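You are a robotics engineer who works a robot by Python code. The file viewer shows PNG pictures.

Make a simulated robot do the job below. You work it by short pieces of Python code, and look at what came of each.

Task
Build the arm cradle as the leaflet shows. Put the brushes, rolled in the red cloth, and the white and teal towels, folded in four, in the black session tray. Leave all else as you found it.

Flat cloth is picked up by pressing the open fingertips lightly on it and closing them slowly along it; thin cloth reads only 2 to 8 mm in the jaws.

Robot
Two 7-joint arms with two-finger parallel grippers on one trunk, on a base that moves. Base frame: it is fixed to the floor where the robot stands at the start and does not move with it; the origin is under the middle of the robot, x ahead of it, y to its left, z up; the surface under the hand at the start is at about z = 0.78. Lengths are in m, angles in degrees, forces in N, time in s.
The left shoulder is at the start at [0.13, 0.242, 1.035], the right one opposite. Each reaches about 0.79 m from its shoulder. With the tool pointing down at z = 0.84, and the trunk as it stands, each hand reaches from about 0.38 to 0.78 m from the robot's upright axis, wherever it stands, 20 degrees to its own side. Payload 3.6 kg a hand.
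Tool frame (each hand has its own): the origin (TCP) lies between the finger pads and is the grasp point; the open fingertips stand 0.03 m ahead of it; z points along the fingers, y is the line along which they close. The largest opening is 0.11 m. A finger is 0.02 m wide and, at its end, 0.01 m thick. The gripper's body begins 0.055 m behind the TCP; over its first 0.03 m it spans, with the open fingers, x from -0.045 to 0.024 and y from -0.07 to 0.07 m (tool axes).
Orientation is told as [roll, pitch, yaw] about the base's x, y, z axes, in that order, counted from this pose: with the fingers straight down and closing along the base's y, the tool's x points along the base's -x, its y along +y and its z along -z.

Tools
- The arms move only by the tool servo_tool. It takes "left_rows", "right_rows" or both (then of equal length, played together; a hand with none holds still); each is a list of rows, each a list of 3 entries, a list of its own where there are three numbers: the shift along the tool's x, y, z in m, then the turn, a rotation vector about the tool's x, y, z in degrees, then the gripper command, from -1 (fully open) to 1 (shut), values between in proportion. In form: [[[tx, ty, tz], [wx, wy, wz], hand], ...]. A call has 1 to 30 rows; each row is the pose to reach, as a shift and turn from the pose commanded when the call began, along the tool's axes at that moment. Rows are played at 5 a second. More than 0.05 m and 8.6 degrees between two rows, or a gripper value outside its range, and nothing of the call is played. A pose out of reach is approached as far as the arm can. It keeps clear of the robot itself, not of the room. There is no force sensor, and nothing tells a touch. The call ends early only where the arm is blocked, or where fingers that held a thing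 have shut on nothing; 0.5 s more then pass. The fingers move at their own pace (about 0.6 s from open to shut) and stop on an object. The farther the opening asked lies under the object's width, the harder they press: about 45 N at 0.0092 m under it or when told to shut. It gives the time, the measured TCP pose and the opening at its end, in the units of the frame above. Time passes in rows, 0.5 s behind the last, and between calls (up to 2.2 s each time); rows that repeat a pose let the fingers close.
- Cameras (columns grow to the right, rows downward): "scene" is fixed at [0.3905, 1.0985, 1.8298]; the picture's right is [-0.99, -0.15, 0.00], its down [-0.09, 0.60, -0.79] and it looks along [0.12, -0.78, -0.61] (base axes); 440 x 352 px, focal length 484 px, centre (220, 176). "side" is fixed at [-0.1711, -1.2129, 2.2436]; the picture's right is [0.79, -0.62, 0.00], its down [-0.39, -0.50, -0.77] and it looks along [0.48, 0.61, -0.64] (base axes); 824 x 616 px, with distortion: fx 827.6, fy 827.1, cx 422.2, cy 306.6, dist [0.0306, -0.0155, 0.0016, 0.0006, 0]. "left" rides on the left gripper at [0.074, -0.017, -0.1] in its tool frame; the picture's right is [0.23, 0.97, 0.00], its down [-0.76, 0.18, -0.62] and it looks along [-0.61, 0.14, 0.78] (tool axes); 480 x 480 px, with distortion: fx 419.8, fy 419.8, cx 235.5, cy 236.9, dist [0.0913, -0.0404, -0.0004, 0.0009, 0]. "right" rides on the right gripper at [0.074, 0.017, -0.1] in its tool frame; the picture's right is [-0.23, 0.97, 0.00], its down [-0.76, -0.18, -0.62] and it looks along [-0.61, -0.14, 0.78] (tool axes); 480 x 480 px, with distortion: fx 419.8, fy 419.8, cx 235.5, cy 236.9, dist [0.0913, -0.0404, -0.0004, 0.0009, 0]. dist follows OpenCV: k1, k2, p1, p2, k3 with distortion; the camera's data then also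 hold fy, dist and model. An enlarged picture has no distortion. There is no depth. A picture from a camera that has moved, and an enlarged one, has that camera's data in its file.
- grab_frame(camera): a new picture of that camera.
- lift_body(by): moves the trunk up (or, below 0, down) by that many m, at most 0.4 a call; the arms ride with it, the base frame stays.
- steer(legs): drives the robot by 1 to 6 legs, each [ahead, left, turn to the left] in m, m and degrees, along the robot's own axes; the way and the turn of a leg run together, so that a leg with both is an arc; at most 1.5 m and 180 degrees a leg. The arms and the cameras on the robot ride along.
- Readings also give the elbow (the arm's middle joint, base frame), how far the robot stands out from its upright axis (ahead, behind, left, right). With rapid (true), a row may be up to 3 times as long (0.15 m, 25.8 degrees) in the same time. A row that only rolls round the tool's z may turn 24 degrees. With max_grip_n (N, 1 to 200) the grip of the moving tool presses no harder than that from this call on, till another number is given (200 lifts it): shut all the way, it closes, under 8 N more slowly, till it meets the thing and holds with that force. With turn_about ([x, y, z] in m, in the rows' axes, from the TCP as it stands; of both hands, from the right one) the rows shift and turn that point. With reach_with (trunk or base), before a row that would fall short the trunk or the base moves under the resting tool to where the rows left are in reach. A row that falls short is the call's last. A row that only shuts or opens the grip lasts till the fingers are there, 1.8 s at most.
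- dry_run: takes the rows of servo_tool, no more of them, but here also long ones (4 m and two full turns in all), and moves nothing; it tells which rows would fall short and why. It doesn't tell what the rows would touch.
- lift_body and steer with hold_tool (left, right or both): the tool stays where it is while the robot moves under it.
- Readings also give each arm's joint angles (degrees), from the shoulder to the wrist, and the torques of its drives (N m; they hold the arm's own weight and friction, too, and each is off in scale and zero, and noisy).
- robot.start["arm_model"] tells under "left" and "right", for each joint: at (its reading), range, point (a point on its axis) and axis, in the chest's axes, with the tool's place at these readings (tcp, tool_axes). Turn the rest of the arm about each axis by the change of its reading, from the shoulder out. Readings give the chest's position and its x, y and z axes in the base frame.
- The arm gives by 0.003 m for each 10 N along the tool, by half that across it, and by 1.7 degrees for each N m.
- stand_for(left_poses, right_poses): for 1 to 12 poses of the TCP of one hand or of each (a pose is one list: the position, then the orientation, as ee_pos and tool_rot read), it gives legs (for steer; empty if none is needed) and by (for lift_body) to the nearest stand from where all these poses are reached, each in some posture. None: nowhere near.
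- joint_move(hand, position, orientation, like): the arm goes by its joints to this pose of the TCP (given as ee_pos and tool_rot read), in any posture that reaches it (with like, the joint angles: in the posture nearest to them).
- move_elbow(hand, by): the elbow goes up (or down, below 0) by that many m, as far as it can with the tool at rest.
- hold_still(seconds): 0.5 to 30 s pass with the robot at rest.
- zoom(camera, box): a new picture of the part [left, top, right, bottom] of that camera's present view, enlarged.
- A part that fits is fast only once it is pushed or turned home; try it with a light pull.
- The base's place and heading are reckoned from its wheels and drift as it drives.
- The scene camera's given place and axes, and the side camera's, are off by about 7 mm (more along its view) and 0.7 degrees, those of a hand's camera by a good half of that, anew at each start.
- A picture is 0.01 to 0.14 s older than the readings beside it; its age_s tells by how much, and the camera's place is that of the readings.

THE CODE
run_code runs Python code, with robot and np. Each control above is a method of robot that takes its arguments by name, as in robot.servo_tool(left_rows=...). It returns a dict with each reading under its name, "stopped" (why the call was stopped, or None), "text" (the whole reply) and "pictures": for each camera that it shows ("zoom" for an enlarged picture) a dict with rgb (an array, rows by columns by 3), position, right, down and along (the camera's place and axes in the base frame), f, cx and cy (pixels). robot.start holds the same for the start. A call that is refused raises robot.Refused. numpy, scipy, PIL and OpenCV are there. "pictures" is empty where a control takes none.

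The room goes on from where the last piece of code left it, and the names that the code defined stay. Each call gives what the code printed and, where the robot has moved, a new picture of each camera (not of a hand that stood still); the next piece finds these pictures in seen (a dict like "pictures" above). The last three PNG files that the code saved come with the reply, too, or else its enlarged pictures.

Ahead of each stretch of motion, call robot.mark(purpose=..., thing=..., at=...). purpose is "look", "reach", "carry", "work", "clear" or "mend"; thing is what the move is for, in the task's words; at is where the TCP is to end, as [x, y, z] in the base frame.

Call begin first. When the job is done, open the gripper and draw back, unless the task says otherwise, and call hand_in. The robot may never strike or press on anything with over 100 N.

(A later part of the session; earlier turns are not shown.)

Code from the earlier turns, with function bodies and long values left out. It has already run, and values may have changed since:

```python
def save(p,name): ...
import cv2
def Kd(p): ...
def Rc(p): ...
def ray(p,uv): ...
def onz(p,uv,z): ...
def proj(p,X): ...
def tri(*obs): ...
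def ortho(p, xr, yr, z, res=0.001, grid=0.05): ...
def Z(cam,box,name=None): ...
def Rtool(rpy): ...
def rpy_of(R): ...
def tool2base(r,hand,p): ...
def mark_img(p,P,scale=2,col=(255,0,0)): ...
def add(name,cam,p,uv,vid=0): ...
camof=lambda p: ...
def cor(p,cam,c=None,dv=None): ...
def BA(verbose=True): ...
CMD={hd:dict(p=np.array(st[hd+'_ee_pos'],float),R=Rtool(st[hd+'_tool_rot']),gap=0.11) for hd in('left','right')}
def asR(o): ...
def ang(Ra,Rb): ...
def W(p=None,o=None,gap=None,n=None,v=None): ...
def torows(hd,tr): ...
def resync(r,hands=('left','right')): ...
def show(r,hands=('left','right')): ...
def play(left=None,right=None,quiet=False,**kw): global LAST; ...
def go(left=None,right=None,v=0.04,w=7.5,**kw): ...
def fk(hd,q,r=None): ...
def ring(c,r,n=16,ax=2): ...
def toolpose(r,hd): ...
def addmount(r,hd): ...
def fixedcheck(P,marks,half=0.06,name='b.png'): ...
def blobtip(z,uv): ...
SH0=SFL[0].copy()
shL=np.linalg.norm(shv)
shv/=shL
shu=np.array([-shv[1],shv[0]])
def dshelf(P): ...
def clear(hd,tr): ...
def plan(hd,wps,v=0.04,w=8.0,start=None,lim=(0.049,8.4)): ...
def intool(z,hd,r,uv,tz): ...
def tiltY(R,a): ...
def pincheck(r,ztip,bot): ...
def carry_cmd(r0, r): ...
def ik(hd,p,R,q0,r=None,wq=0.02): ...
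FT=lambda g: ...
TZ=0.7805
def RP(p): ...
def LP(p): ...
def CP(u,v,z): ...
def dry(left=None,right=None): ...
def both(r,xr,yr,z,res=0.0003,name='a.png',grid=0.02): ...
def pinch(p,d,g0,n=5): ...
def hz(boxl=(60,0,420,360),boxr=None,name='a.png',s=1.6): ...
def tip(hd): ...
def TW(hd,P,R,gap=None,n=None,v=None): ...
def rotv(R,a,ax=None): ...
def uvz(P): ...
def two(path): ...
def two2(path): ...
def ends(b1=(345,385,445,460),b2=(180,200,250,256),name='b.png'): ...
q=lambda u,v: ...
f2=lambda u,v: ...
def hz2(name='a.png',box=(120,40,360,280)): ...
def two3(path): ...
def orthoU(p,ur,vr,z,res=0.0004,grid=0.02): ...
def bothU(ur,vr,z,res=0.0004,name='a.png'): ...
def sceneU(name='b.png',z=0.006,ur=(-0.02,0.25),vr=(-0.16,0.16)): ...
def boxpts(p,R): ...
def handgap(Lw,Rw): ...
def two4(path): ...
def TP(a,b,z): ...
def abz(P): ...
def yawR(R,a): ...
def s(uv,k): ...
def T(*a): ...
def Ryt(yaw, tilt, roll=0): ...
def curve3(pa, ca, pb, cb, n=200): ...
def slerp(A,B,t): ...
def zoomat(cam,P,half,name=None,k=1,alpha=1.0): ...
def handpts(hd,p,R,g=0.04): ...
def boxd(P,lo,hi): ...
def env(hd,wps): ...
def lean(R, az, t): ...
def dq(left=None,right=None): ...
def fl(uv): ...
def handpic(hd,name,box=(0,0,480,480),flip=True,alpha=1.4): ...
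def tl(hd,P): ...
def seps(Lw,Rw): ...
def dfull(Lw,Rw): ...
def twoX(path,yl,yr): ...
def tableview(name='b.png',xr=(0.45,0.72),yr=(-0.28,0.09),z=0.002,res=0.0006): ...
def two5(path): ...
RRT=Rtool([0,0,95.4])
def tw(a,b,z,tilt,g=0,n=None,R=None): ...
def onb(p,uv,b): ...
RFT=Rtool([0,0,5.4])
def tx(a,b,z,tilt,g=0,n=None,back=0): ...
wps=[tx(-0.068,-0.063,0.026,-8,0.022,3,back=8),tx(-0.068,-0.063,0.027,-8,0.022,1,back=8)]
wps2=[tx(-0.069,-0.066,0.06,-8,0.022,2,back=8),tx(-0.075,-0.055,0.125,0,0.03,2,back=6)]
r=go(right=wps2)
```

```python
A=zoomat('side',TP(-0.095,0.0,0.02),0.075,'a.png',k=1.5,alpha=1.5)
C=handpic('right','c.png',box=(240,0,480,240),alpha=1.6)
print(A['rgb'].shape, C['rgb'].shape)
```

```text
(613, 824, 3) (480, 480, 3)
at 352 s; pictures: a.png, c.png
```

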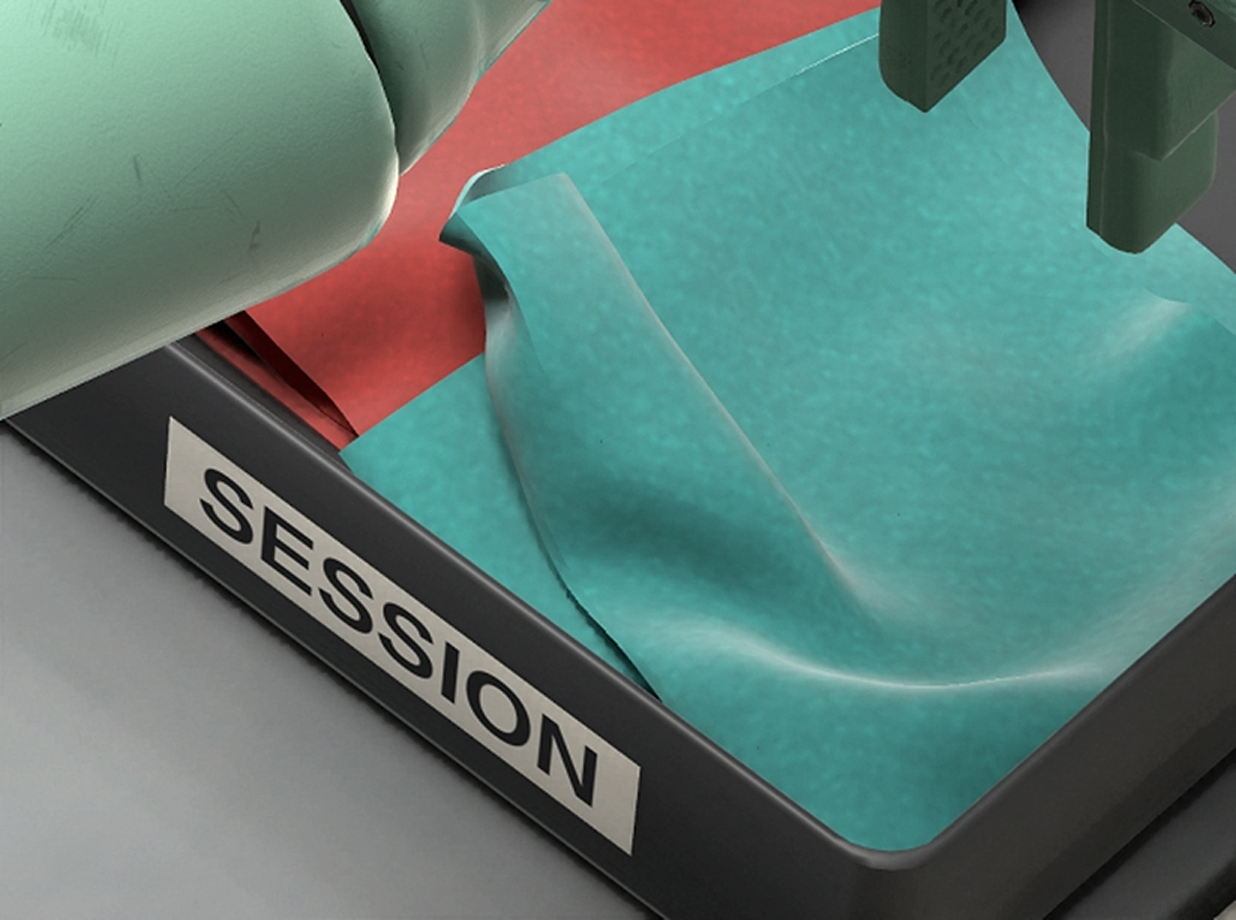

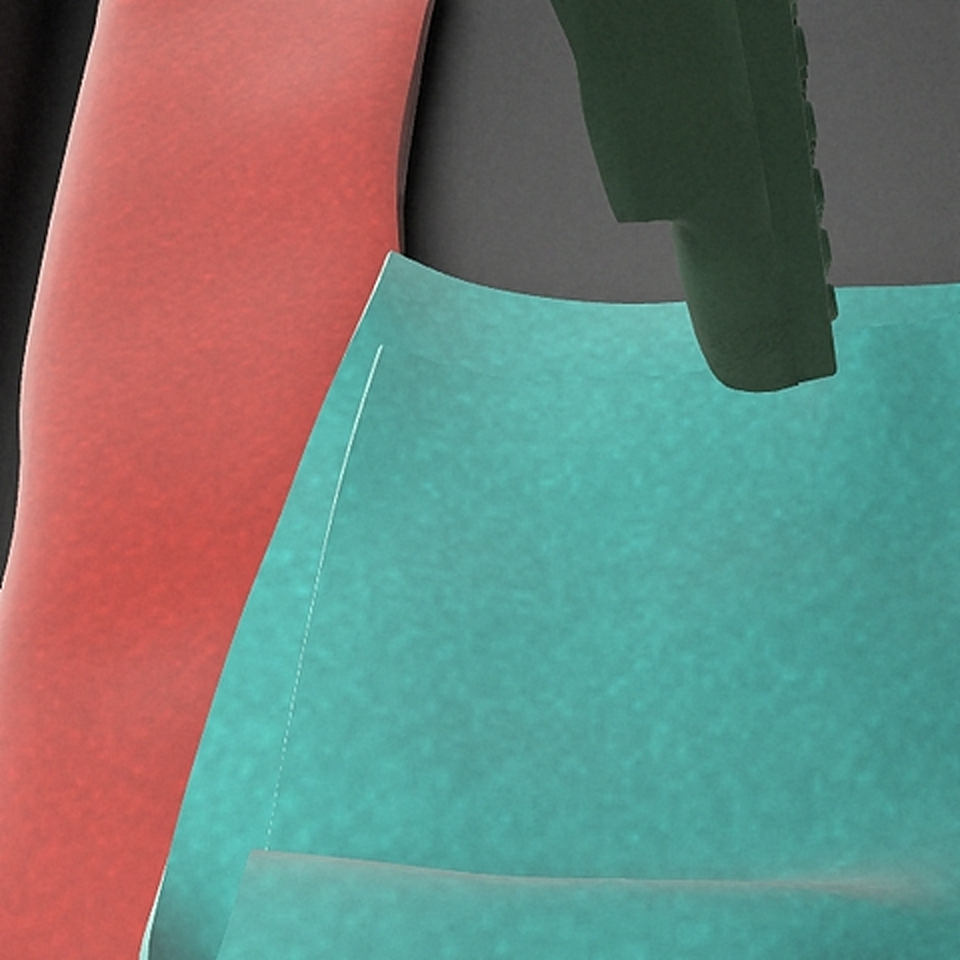

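```python
P,e=tri((A,s((565,175),1.5)),(C,fl((252,852))));print('pleat ridge end',abz(P),e)
P,e=tri((A,s((470,178),1.5)),(C,fl((143,935))));print('lower hump',abz(P),e)
for nm,uv,z in [('top-left tip',(455,212),0.033),('lower tip',(442,238),0.028),('flat corner',(342,452),0.012),('flat corner',(342,452),0.02),('edge',(487,350),0.02),('edge',(530,520),0.015),('edge',(660,700),0.01),('ridge2',(900,687),0.02),('pleat root',(860,600),0.015),('pleat mid',(680,360),0.02)]:
    print(nm,abz(onz(A,s(uv,1.5),TZ+z)))
print('far-left corner low',abz(onz(C,fl((390,252)),TZ+0.02)),'top',abz(onz(C,fl((380,347)),TZ+0.022)))
print(RRT, RFT)
```

```text
pleat ridge end [-0.0875  0.0247  0.0653] [0.0007, 0.0007]
lower hump [-0.0878  0.0417  0.0505] [0.0008, 0.0008]
top-left tip [-0.083   0.0488  0.033 ]
lower tip [-0.0853  0.0493  0.028 ]
flat corner [-0.1205  0.0389  0.012 ]
flat corner [-0.1258  0.0346  0.02  ]
edge [-0.0926  0.0324  0.02  ]
edge [-0.1113  0.0064  0.015 ]
edge [-0.121  -0.0302  0.01  ]
ridge2 [-0.0983 -0.0601  0.02  ]
pleat root [-0.0857 -0.0418  0.015 ]
pleat mid [-0.0715  0.0088  0.02  ]
far-left corner low [0.0233 0.0241 0.02  ] top [0.0033 0.025  0.022 ]
[[ 0.09410831 -0.99556196  0.        ]
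 [-0.99556196 -0.09410831  0.        ]
 [ 0.          0.         -1.        ]] [[-0.99556196 -0.09410831  0.        ]
 [-0.09410831  0.99556196  0.        ]
 [ 0.          0.         -1.        ]]
at 352 s; pictures: none, as the robot has not moved
```

```python
WS=zoomat('scene',(0.81,0.125,TZ+0.015),0.115,'a.png',k=2.5,alpha=1.2)
WD=zoomat('side',(0.81,0.125,TZ+0.015),0.10,'b.png',k=1.5,alpha=1.3)
WL=handpic('left','c.png',flip=False)
```

```text
at 352 s; pictures: a.png, b.png, c.png
```

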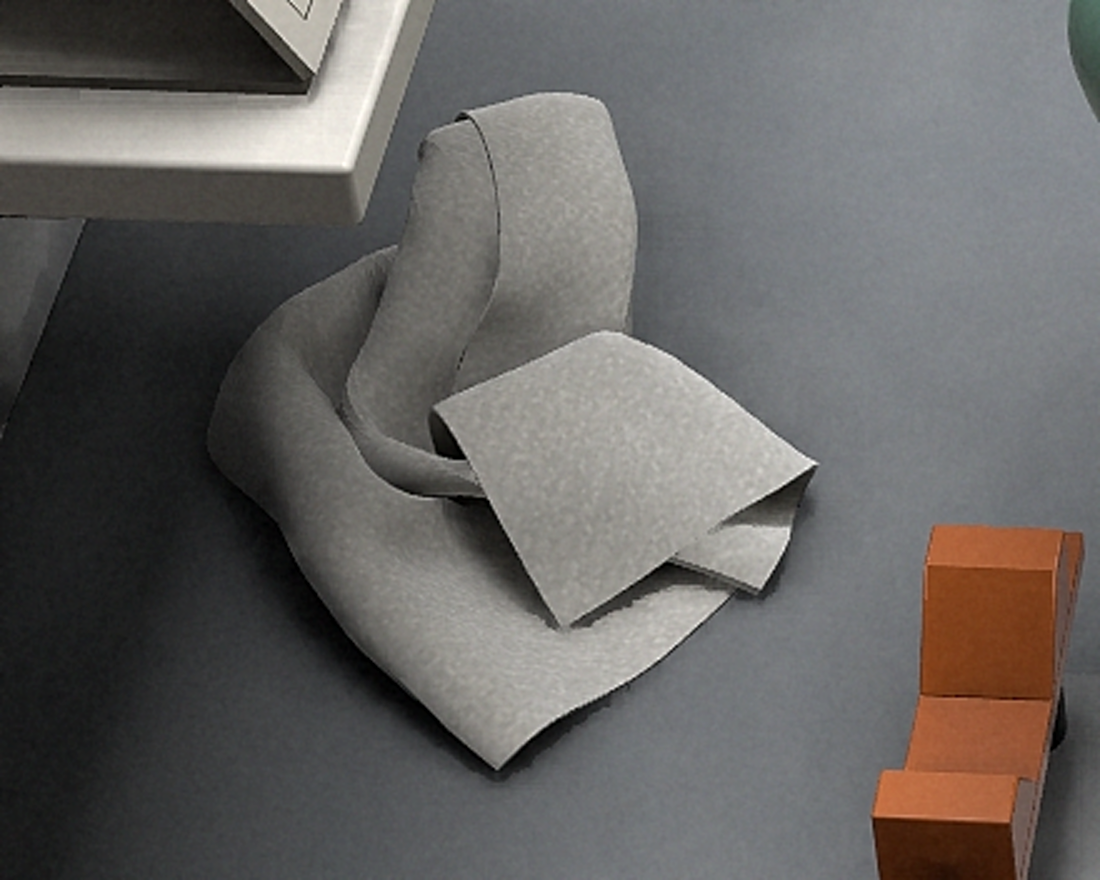

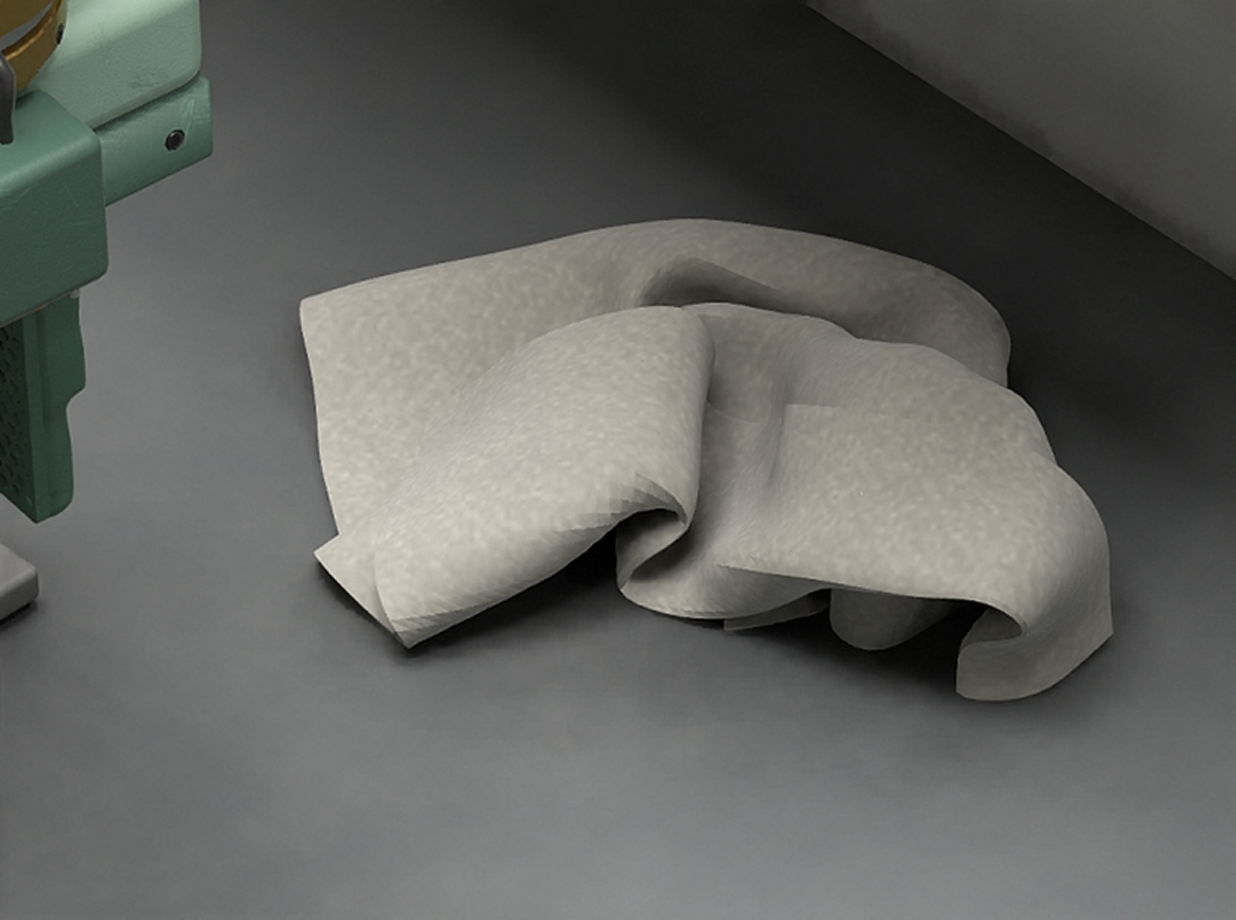

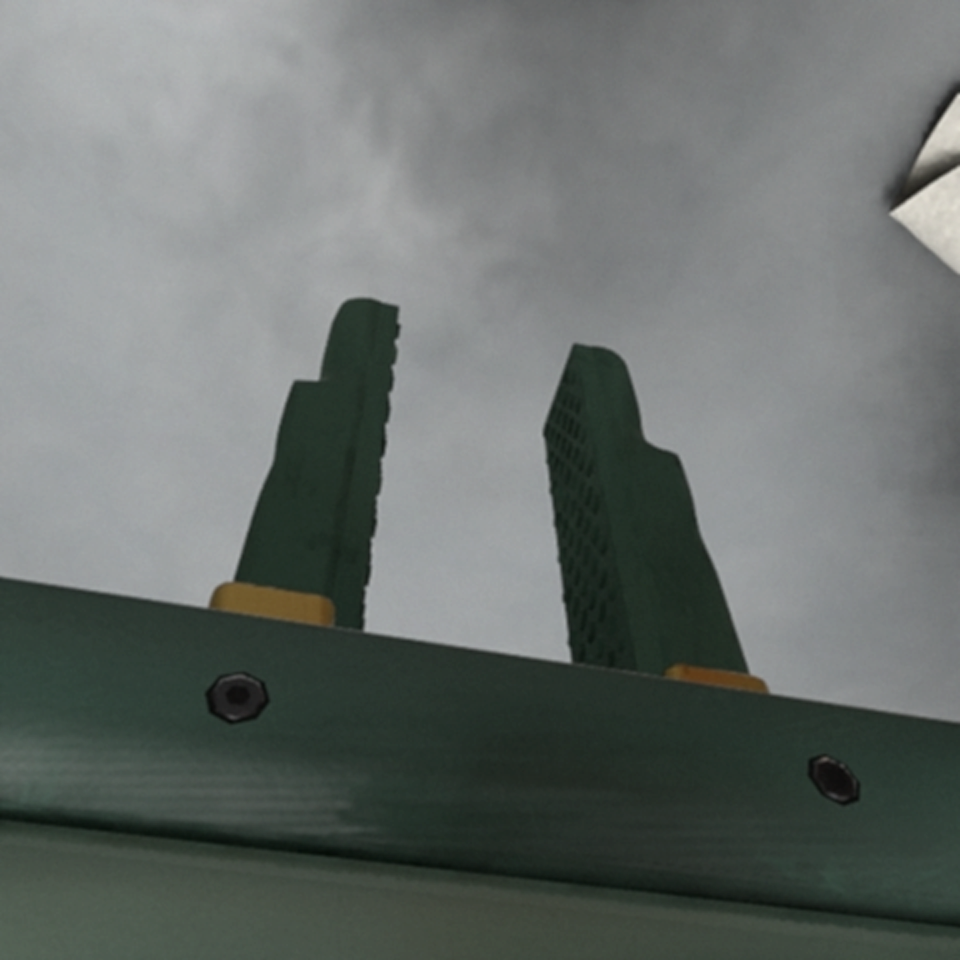

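```python
print(SH0,shv,shu,shL)
C1=np.array([0.794,0.176,TZ+0.004]);P5=np.array([0.837,0.136,TZ+0.037]);P3=np.array([0.742,0.114,TZ+0.008])
RW=yawR(Rtool([0,0,0]),-42)
for t in (0,8,15):
    Rg=lean(RW,175,t)
    wps=[TW('left',[0.70,0.12,TZ+0.10],lean(yawR(Rtool([0,0,0]),-62),175,t),0.04),TW('left',[0.785,0.152,TZ+0.055],Rg,0.04),TW('left',[0.80,0.155,TZ+0.008],Rg,0.04)]
    print(t,dq(wps)[:260]); print(env('left',wps).round(3)[:,[0,3]].T)
```

```text
[0.72928932 0.37787176 1.13452314] [ 0.09847861 -0.99513917] [0.99513917 0.09847861] 0.4576977037315424
0 every row is in reach
left min cradle 0.029 table 0.008 tray 0.361 shelf 0.004
[[0.047 0.037 0.029 0.032 0.038 0.045 0.067 0.057 0.034]
 [0.066 0.045 0.026 0.005 0.004 0.018 0.034 0.057 0.081]]
8 every row is in reach
left min cradle 0.018 table 0.004 tray 0.363 shelf 0.010
[[0.047 0.038 0.03  0.033 0.038 0.042 0.055 0.042 0.018]
 [0.073 0.061 0.049 0.038 0.01  0.014 0.029 0.052 0.076]]
15 every row is in reach
left min cradle 0.003 table 0.001 tray 0.365 shelf 0.019
[[0.047 0.039 0.03  0.033 0.038 0.04  0.044 0.027 0.003]
 [0.08  0.074 0.069 0.064 0.041 0.019 0.029 0.053 0.076]]
at 352 s; pictures: scene, side
```

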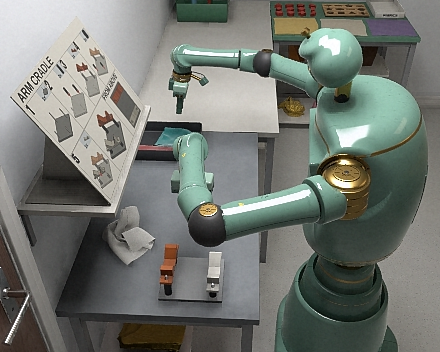

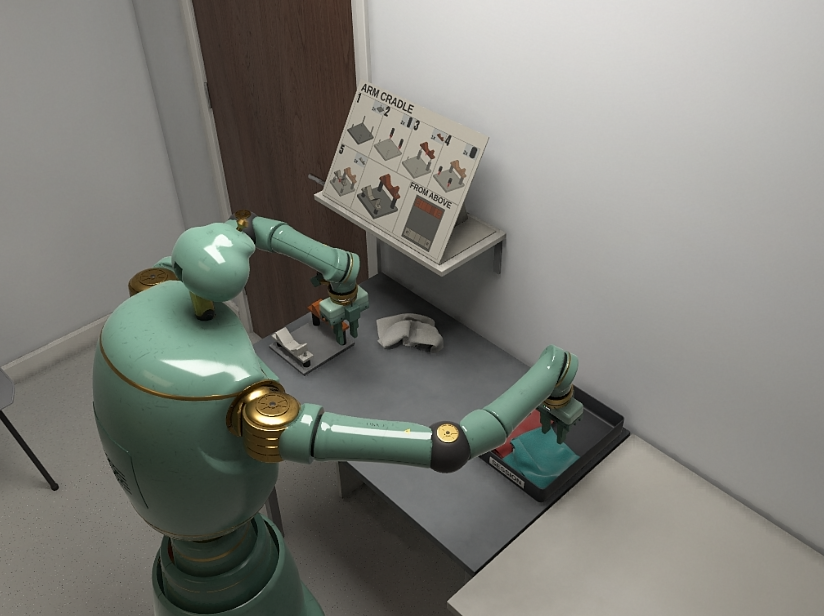

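```python
c=CMD['right'];t0=tip('right')
S_=zoomat('scene',t0-0.16*c['R'][:,2],0.17)
im=cv2.resize(S_['rgb'],None,fx=2.5,fy=2.5,interpolation=cv2.INTER_CUBIC).copy()
for d in np.arange(0,0.33,0.02):
    uv=proj(S_,np.array([t0-d*c['R'][:,2]]))[0]*2.5
    cv2.circle(im,tuple(int(x) for x in uv),3,(255,0,0),-1);cv2.putText(im,'%.2f'%d,(int(uv[0])+6,int(uv[1])),0,0.45,(255,0,0),1)
save(im,'a.png')
c=CMD['left'];t0=tip('left')
D_=zoomat('side',t0-0.16*c['R'][:,2],0.17)
im=cv2.resize(D_['rgb'],None,fx=1.5,fy=1.5,interpolation=cv2.INTER_CUBIC).copy()
for d in np.arange(0,0.33,0.02):
    uv=proj(D_,np.array([t0-d*c['R'][:,2]]))[0]*1.5
    cv2.circle(im,tuple(int(x) for x in uv),3,(255,0,0),-1);cv2.putText(im,'%.2f'%d,(int(uv[0])+6,int(uv[1])),0,0.45,(255,0,0),1)
save(im,'b.png')
```

```text
at 352 s; pictures: a.png, b.png
```

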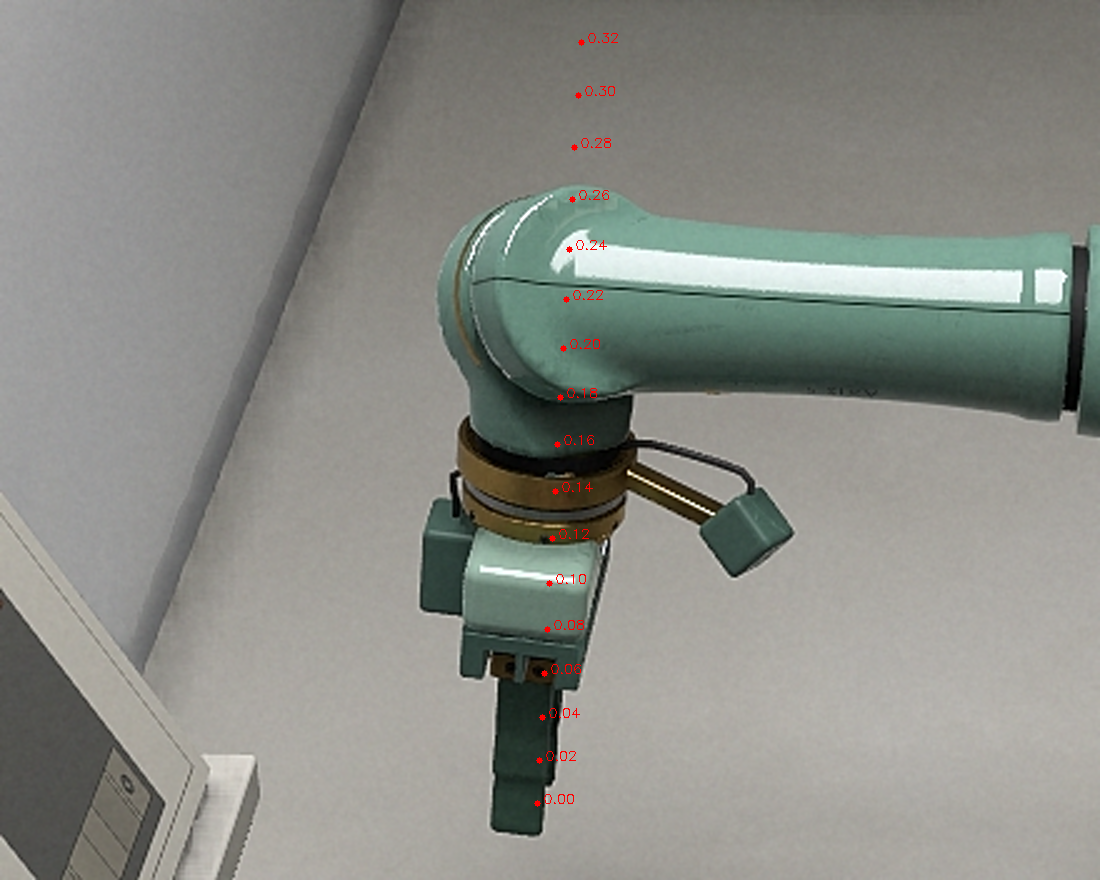

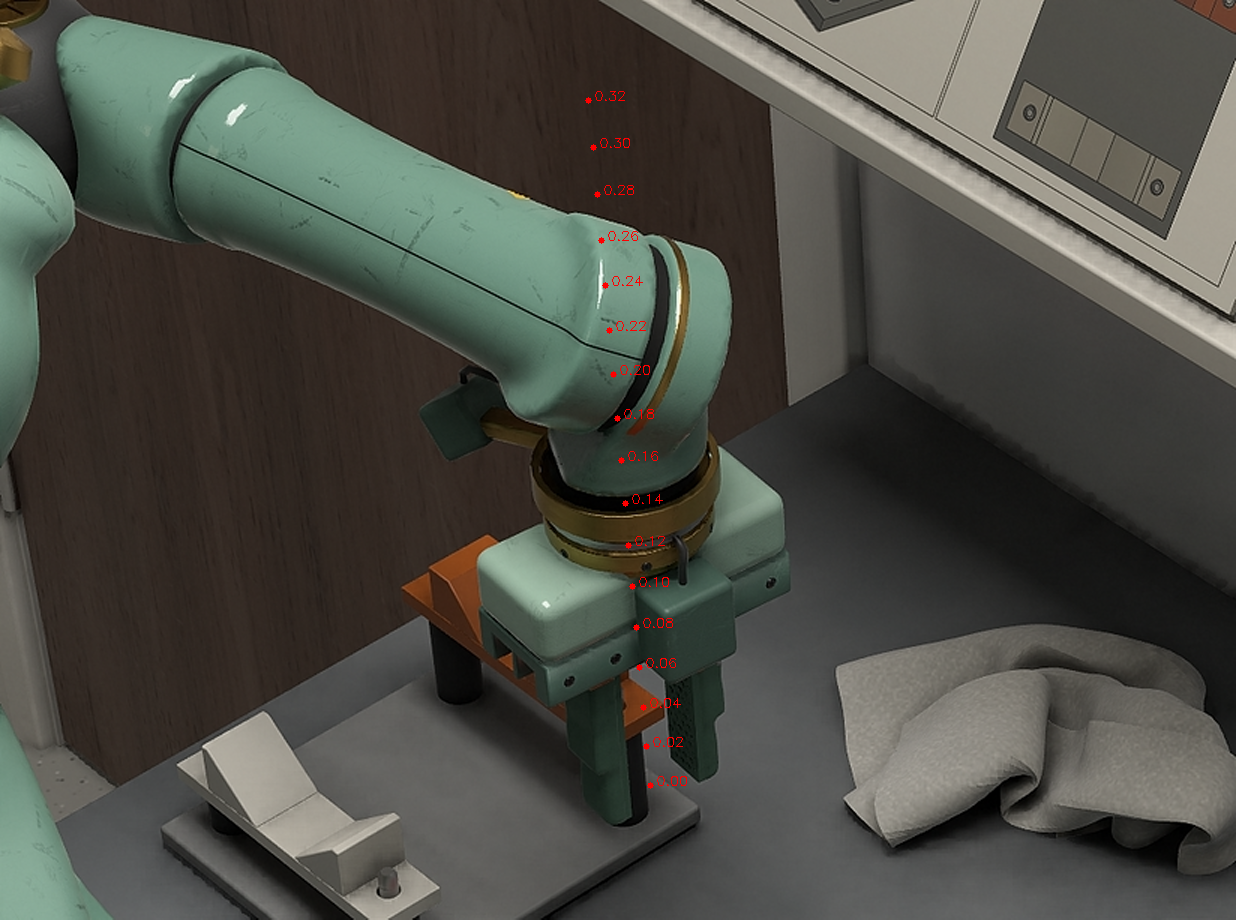

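```python
V0=Rtool([0,0,0])
wps=[TW('left',[0.685,0.085,TZ+0.075],lean(yawR(V0,-70),175,4),0.035,3),TW('left',[0.74,0.12,TZ+0.053],lean(yawR(V0,-52),175,3),0.04,3),TW('left',[0.787,0.152,TZ+0.046],yawR(V0,-42),0.04,2)]
print(dq(wps)[:200]); o=env('left',wps); print(o.round(3)[:,[0,3]].T)
assert o[:,3].min()>0.025 and o[:,0].min()>0.02
robot.mark(purpose='reach',thing='white towel',at=list(wps[-1]['p']))
r=go(left=wps)
B=zoomat('scene',TP(-0.07,0,0.02),0.10,'a.png',k=2.5,alpha=1.4)
WL=handpic('left','b.png',flip=True,alpha=1.1)
WS=zoomat('scene',(0.80,0.15,TZ+0.02),0.09,'c.png',k=2.5,alpha=1.2)
```

```text
every row is in reach
left min cradle 0.050 table 0.046 tray 0.339 shelf 0.026
[[0.053 0.054 0.058 0.05  0.052 0.052 0.054 0.062]
 [0.071 0.055 0.042 0.027 0.026 0.033 0.038 0.042]]
left pos [0.7863, 0.1506, 0.8575] err mm [ 0.3 -0.4 -0.5] rot [0.1, -0.1, -42.0] gap 0.0409 
   q [90.5, 16.5, -87.4, 53.8, 113.1, -100.8, 26.7] tq [17.19, 0.22, 6.26, 0.21, -0.05, 0.03, 0.18] elb [0.5412, 0.3021, 1.083]
t 354.6 chest [0.2195, -0.0004, 1.1412] base [0.1508, 0.001, 0.3] stopped None
at 355 s; pictures: scene, left, side, a.png, b.png, c.png
```

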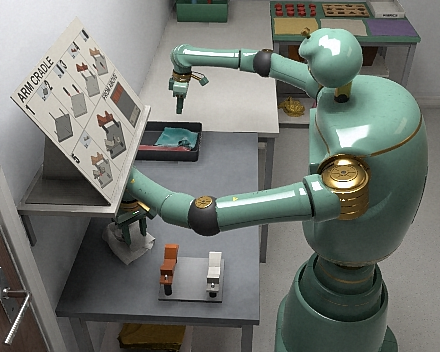

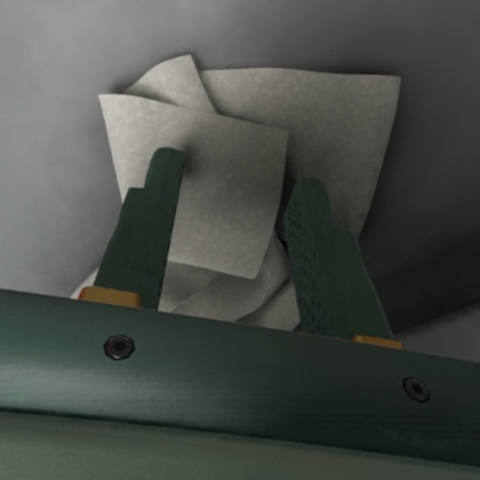

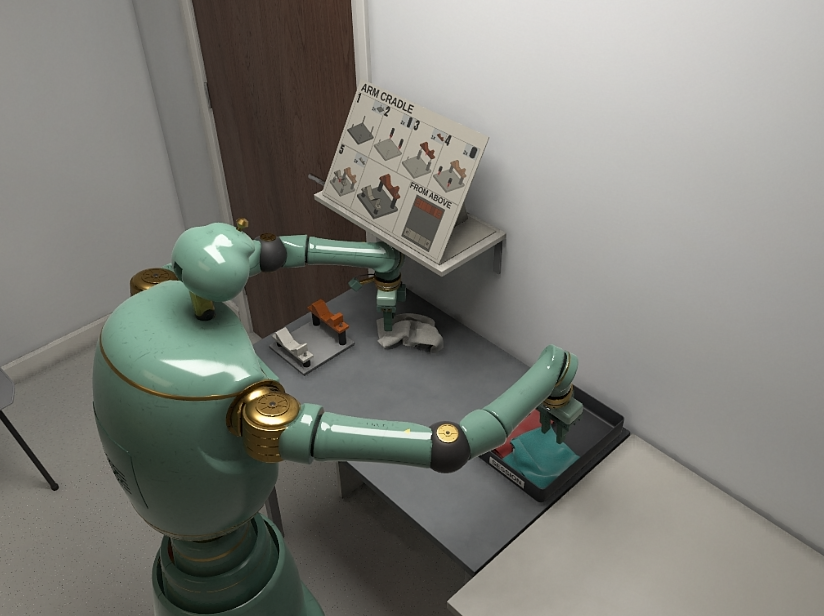

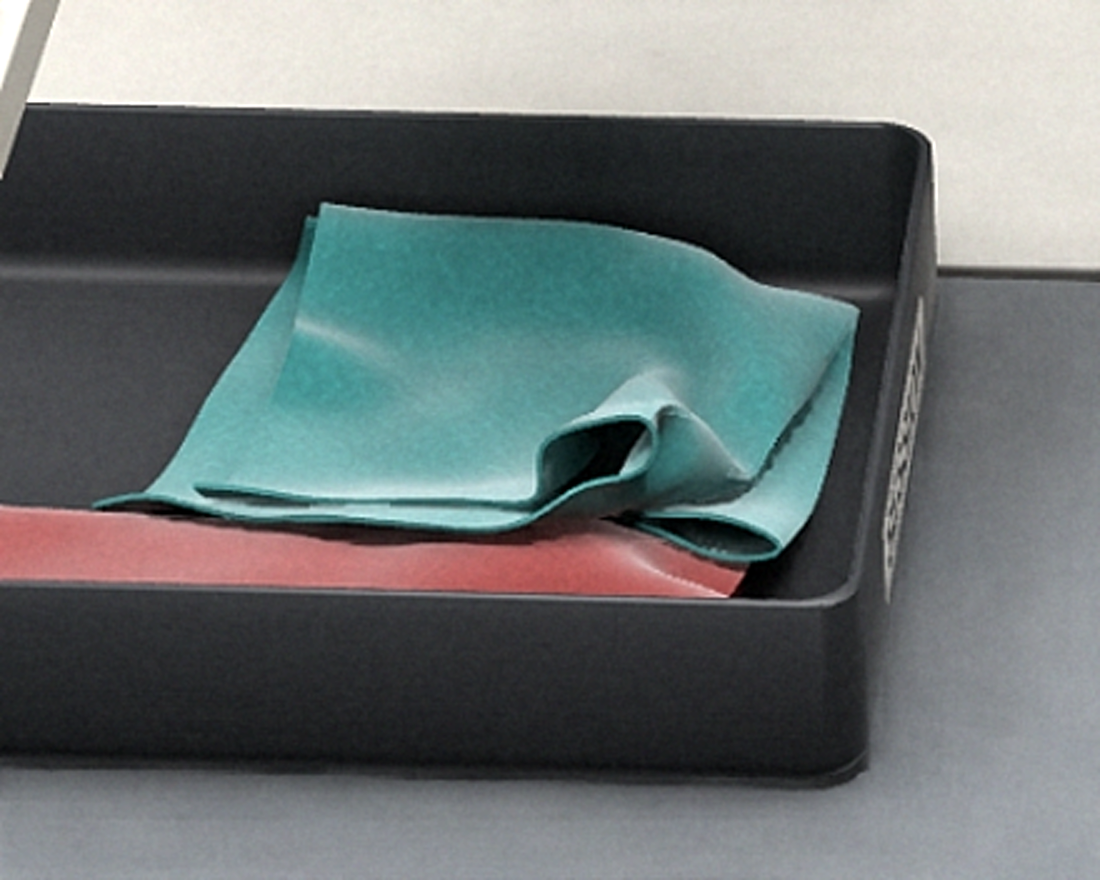

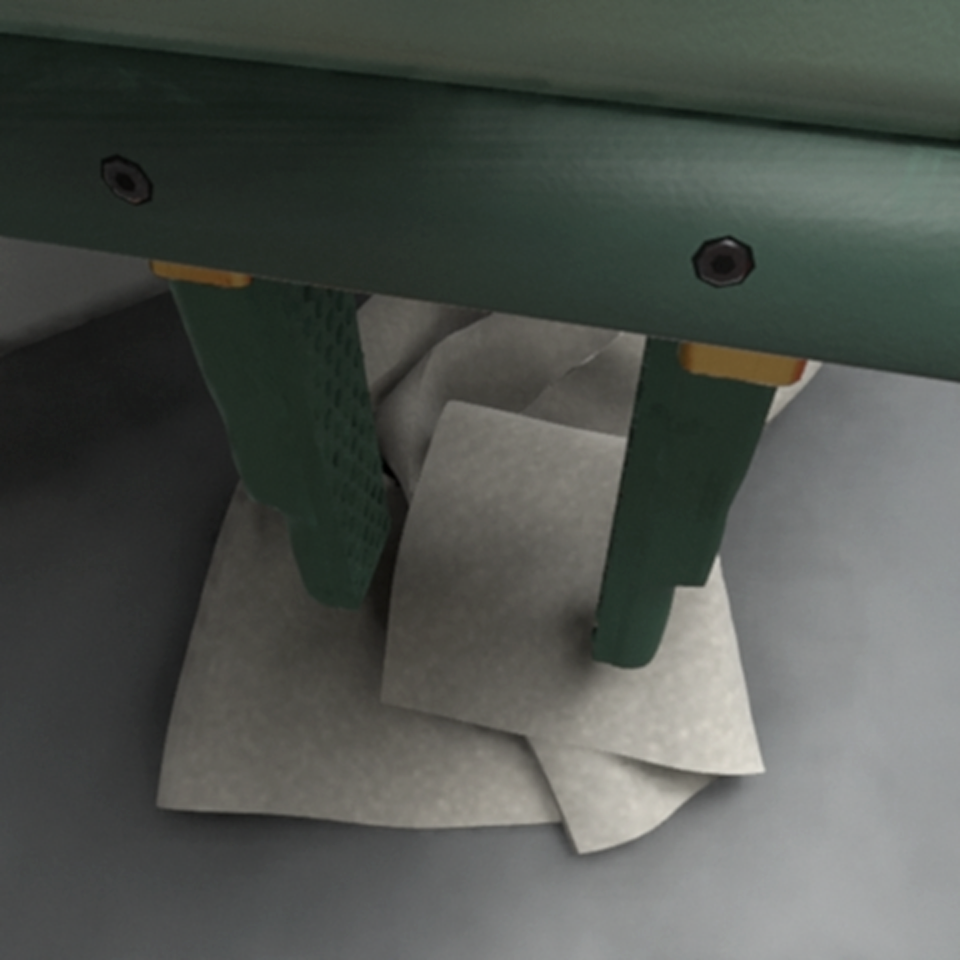

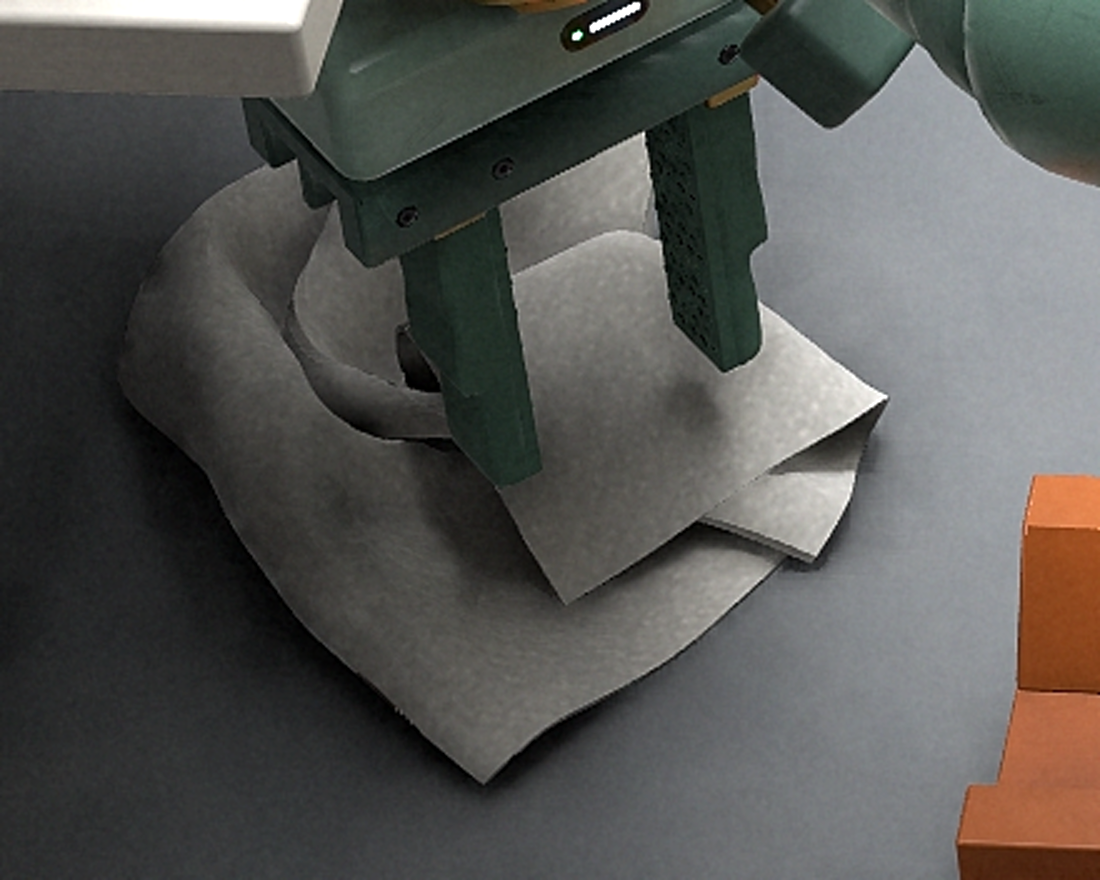

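```python
for nm,ua,ub in [('loop far top',(565,175),(548,438)),('loop near top',(455,212),(648,417)),('loop near low',(442,238),(654,455)),('loop bottom',(490,168),(580,487)),('low tube tip',(342,452),(780,548))]:
    P,e=tri((A,s(ua,1.5)),(B,s(ub,2.5)));print(nm,abz(P),e)
for nm,uc,ub in [('inner corner',(390,252),(95,507)),('top corner',(380,347),(197,492)),('ridge',(252,852),(548,438))]:
    P,e=tri((C,fl(uc)),(B,s(ub,2.5)));print(nm,abz(P),e)
for nm,ub,z in [('fold far',(323,205),0.025),('fold near',(858,310),0.008),('layers part',(530,510),0.024),('edge mid',(750,480),0.012)]:
    print(nm,abz(onz(B,s(ub,2.5),TZ+z)))
B2=zoomat('scene',TP(-0.085,0.025,0.03),0.055,'a.png',k=2.5,alpha=1.5)
```

```text
loop far top [-0.0733  0.0342  0.0464] [0.0002, 0.0002]
loop near top [-0.0971  0.0372  0.0545] [0.0008, 0.0008]
loop near low [-0.0978  0.0395  0.0462] [0.0002, 0.0002]
loop bottom [-0.0802  0.0459  0.0425] [0.0016, 0.0016]
low tube tip [-0.1247  0.0352  0.0189] [0.0003, 0.0003]
inner corner [0.0312 0.0251 0.0155] [0.0032, 0.0032]
top corner [0.0075 0.0251 0.0209] [0.0028, 0.0028]
ridge [-0.0756  0.0324  0.044 ] [0.003, 0.003]
fold far [-0.0018 -0.0941  0.025 ]
fold near [-0.1307 -0.0808  0.008 ]
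layers part [-0.0672  0.0301  0.024 ]
edge mid [-0.1134 -0.002   0.012 ]
at 355 s; pictures: a.png
```

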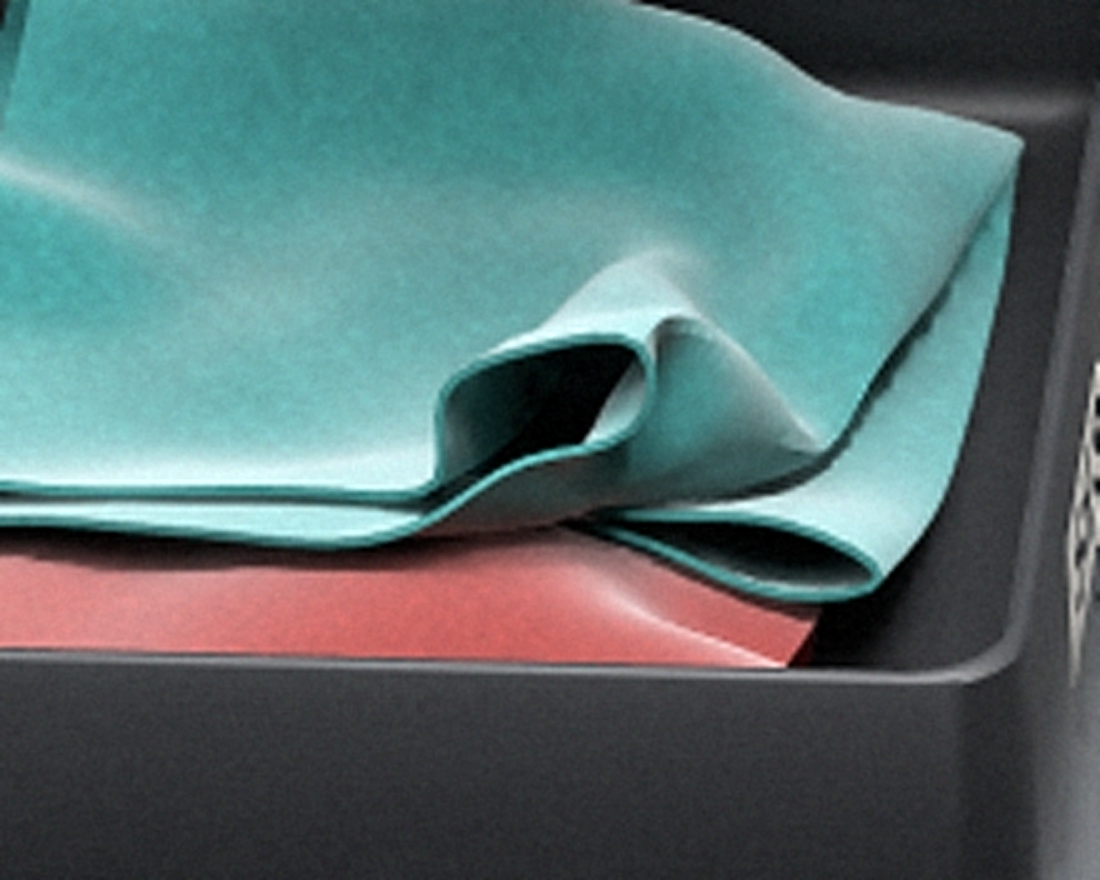

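```python
wps=[tx(-0.076,0.012,0.075,0,0.004,3,back=4),tx(-0.083,0.024,0.053,0,0.004,2,back=4),tx(-0.106,0.025,0.0265,0,0.004,4,back=4)]
print(dq(None,wps)[:200]); env('right',wps)
robot.mark(purpose='work',thing='teal towel',at=list(wps[-1]['p']))
r=go(right=wps)
B2=zoomat('scene',TP(-0.07,0.02,0.03),0.075,'a.png',k=2.5,alpha=1.5)
C=handpic('right','c.png')
```

```text
every row is in reach
right min cradle 0.458 table 0.026 tray 0.027 shelf 0.243
right pos [0.7368, -0.3708, 0.834] err mm [-1.2  0.5  0.4] rot [0.0, -4.2, 5.4] gap 0.0029 
   q [81.1, 49.8, -78.9, 74.2, 105.6, -93.8, 46.9] tq [13.43, 4.0, 8.1, -0.13, -0.2, 0.09, 0.08] elb [0.4499, -0.4619, 1.0669]
t 356.9 chest [0.2194, -0.0003, 1.1412] base [0.1508, 0.001, 0.3] stopped None
at 357 s; pictures: scene, right, side, a.png, c.png
```

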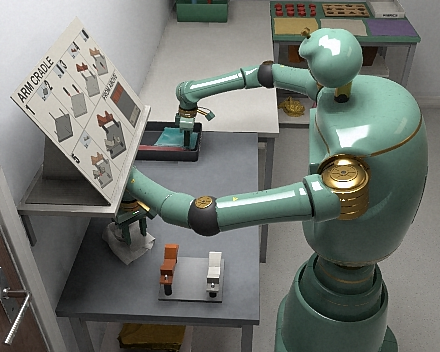

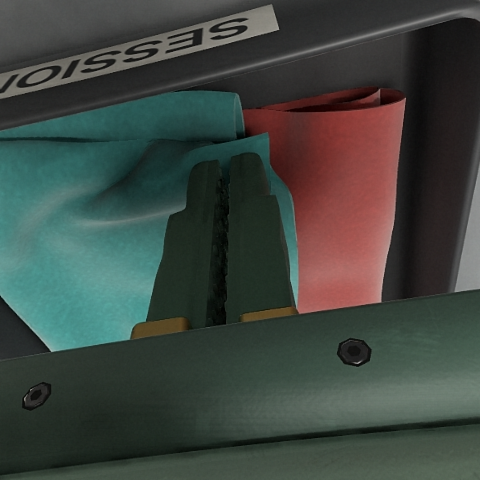

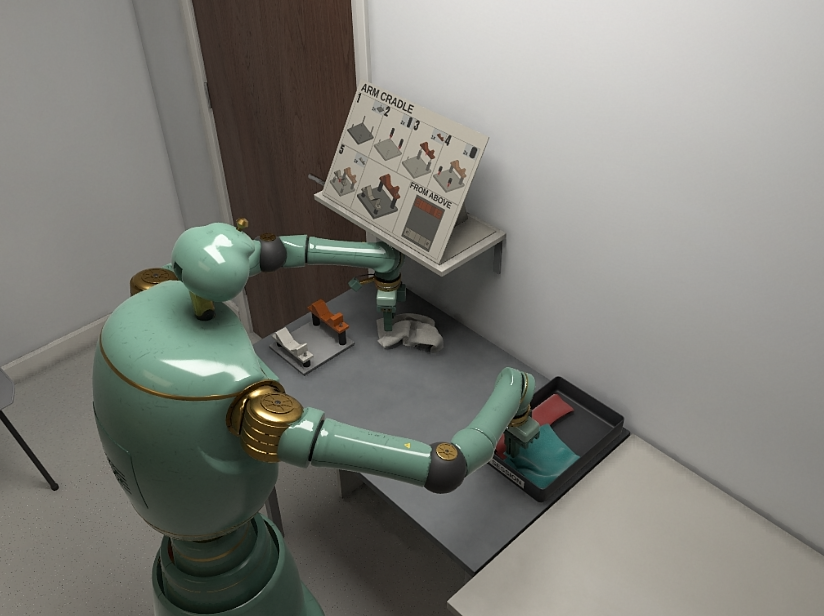

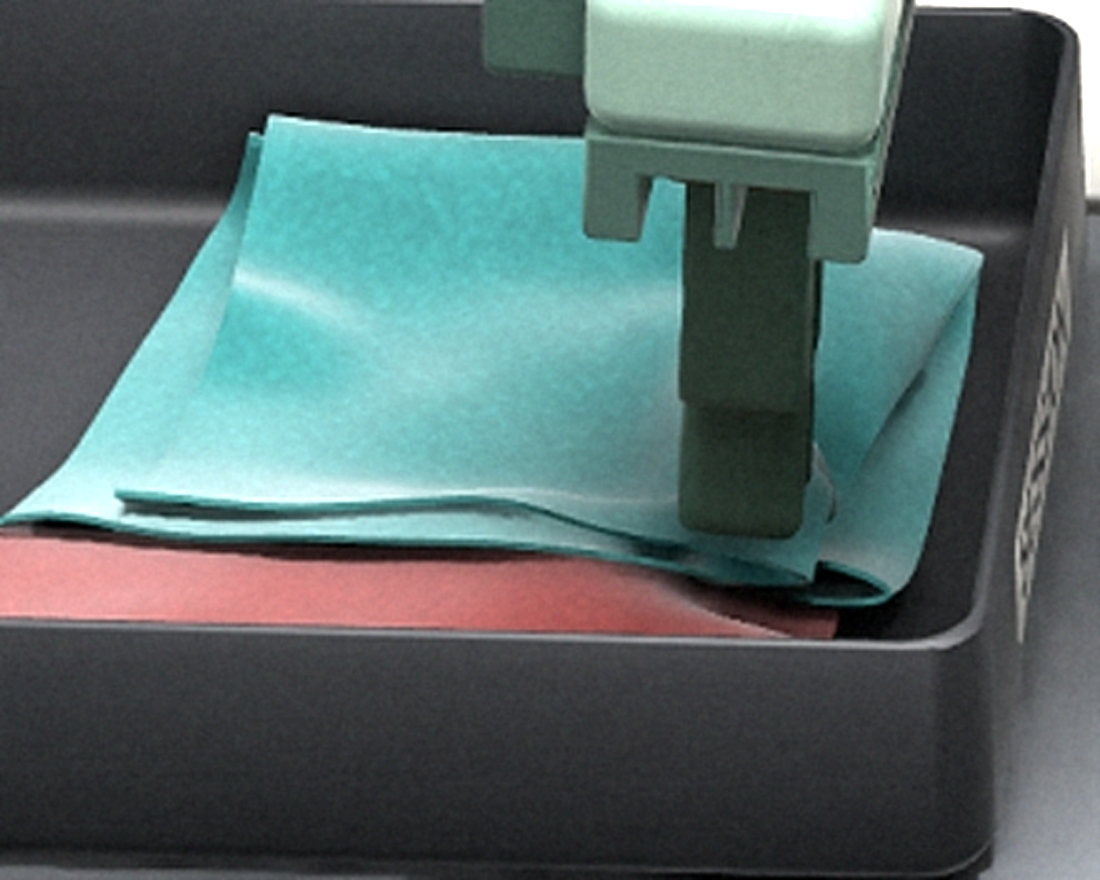

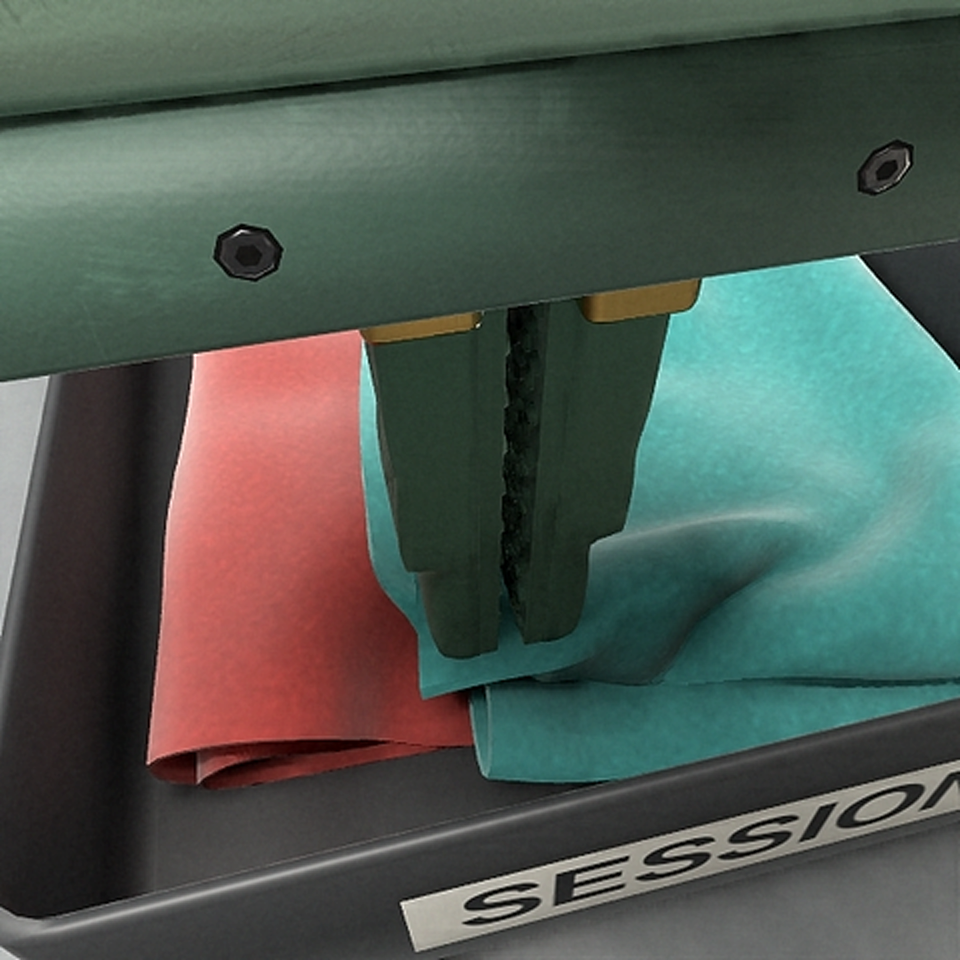

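```python
wps=[tx(-0.110,0.026,0.021,0,0.004,2,back=4),tx(-0.119,0.028,0.019,0,0.004,3,back=4)]
wps2=[tx(-0.121,0.028,0.034,0,0.004,2,back=4),tx(-0.121,0.03,0.075,0,0.004,2,back=4)]
print(dq(None,wps+wps2)[:200]); env('right',wps+wps2)
robot.mark(purpose='work',thing='teal towel',at=list(wps[-1]['p']))
r=go(right=wps,quiet=True)
robot.mark(purpose='clear',thing='teal towel',at=list(wps2[-1]['p']))
r=go(right=wps2)
B2=zoomat('scene',TP(-0.06,0.0,0.03),0.085,'a.png',k=2.5,alpha=1.5)
C=handpic('right','c.png')
```

```text
every row is in reach
right min cradle 0.455 table 0.018 tray 0.013 shelf 0.245
right pos [0.7219, -0.3674, 0.8823] err mm [-0.7  0.3  0.2] rot [0.0, -4.0, 5.3] gap 0.0029 
   q [85.7, 53.7, -78.6, 82.1, 111.0, -101.2, 53.8] tq [13.6, 3.09, 8.06, -0.24, -0.2, -0.05, 0.08] elb [0.4402, -0.477, 1.089]
t 359.6 chest [0.2192, -0.0004, 1.1412] base [0.1508, 0.001, 0.3] stopped None
at 360 s; pictures: scene, right, side, a.png, c.png
```

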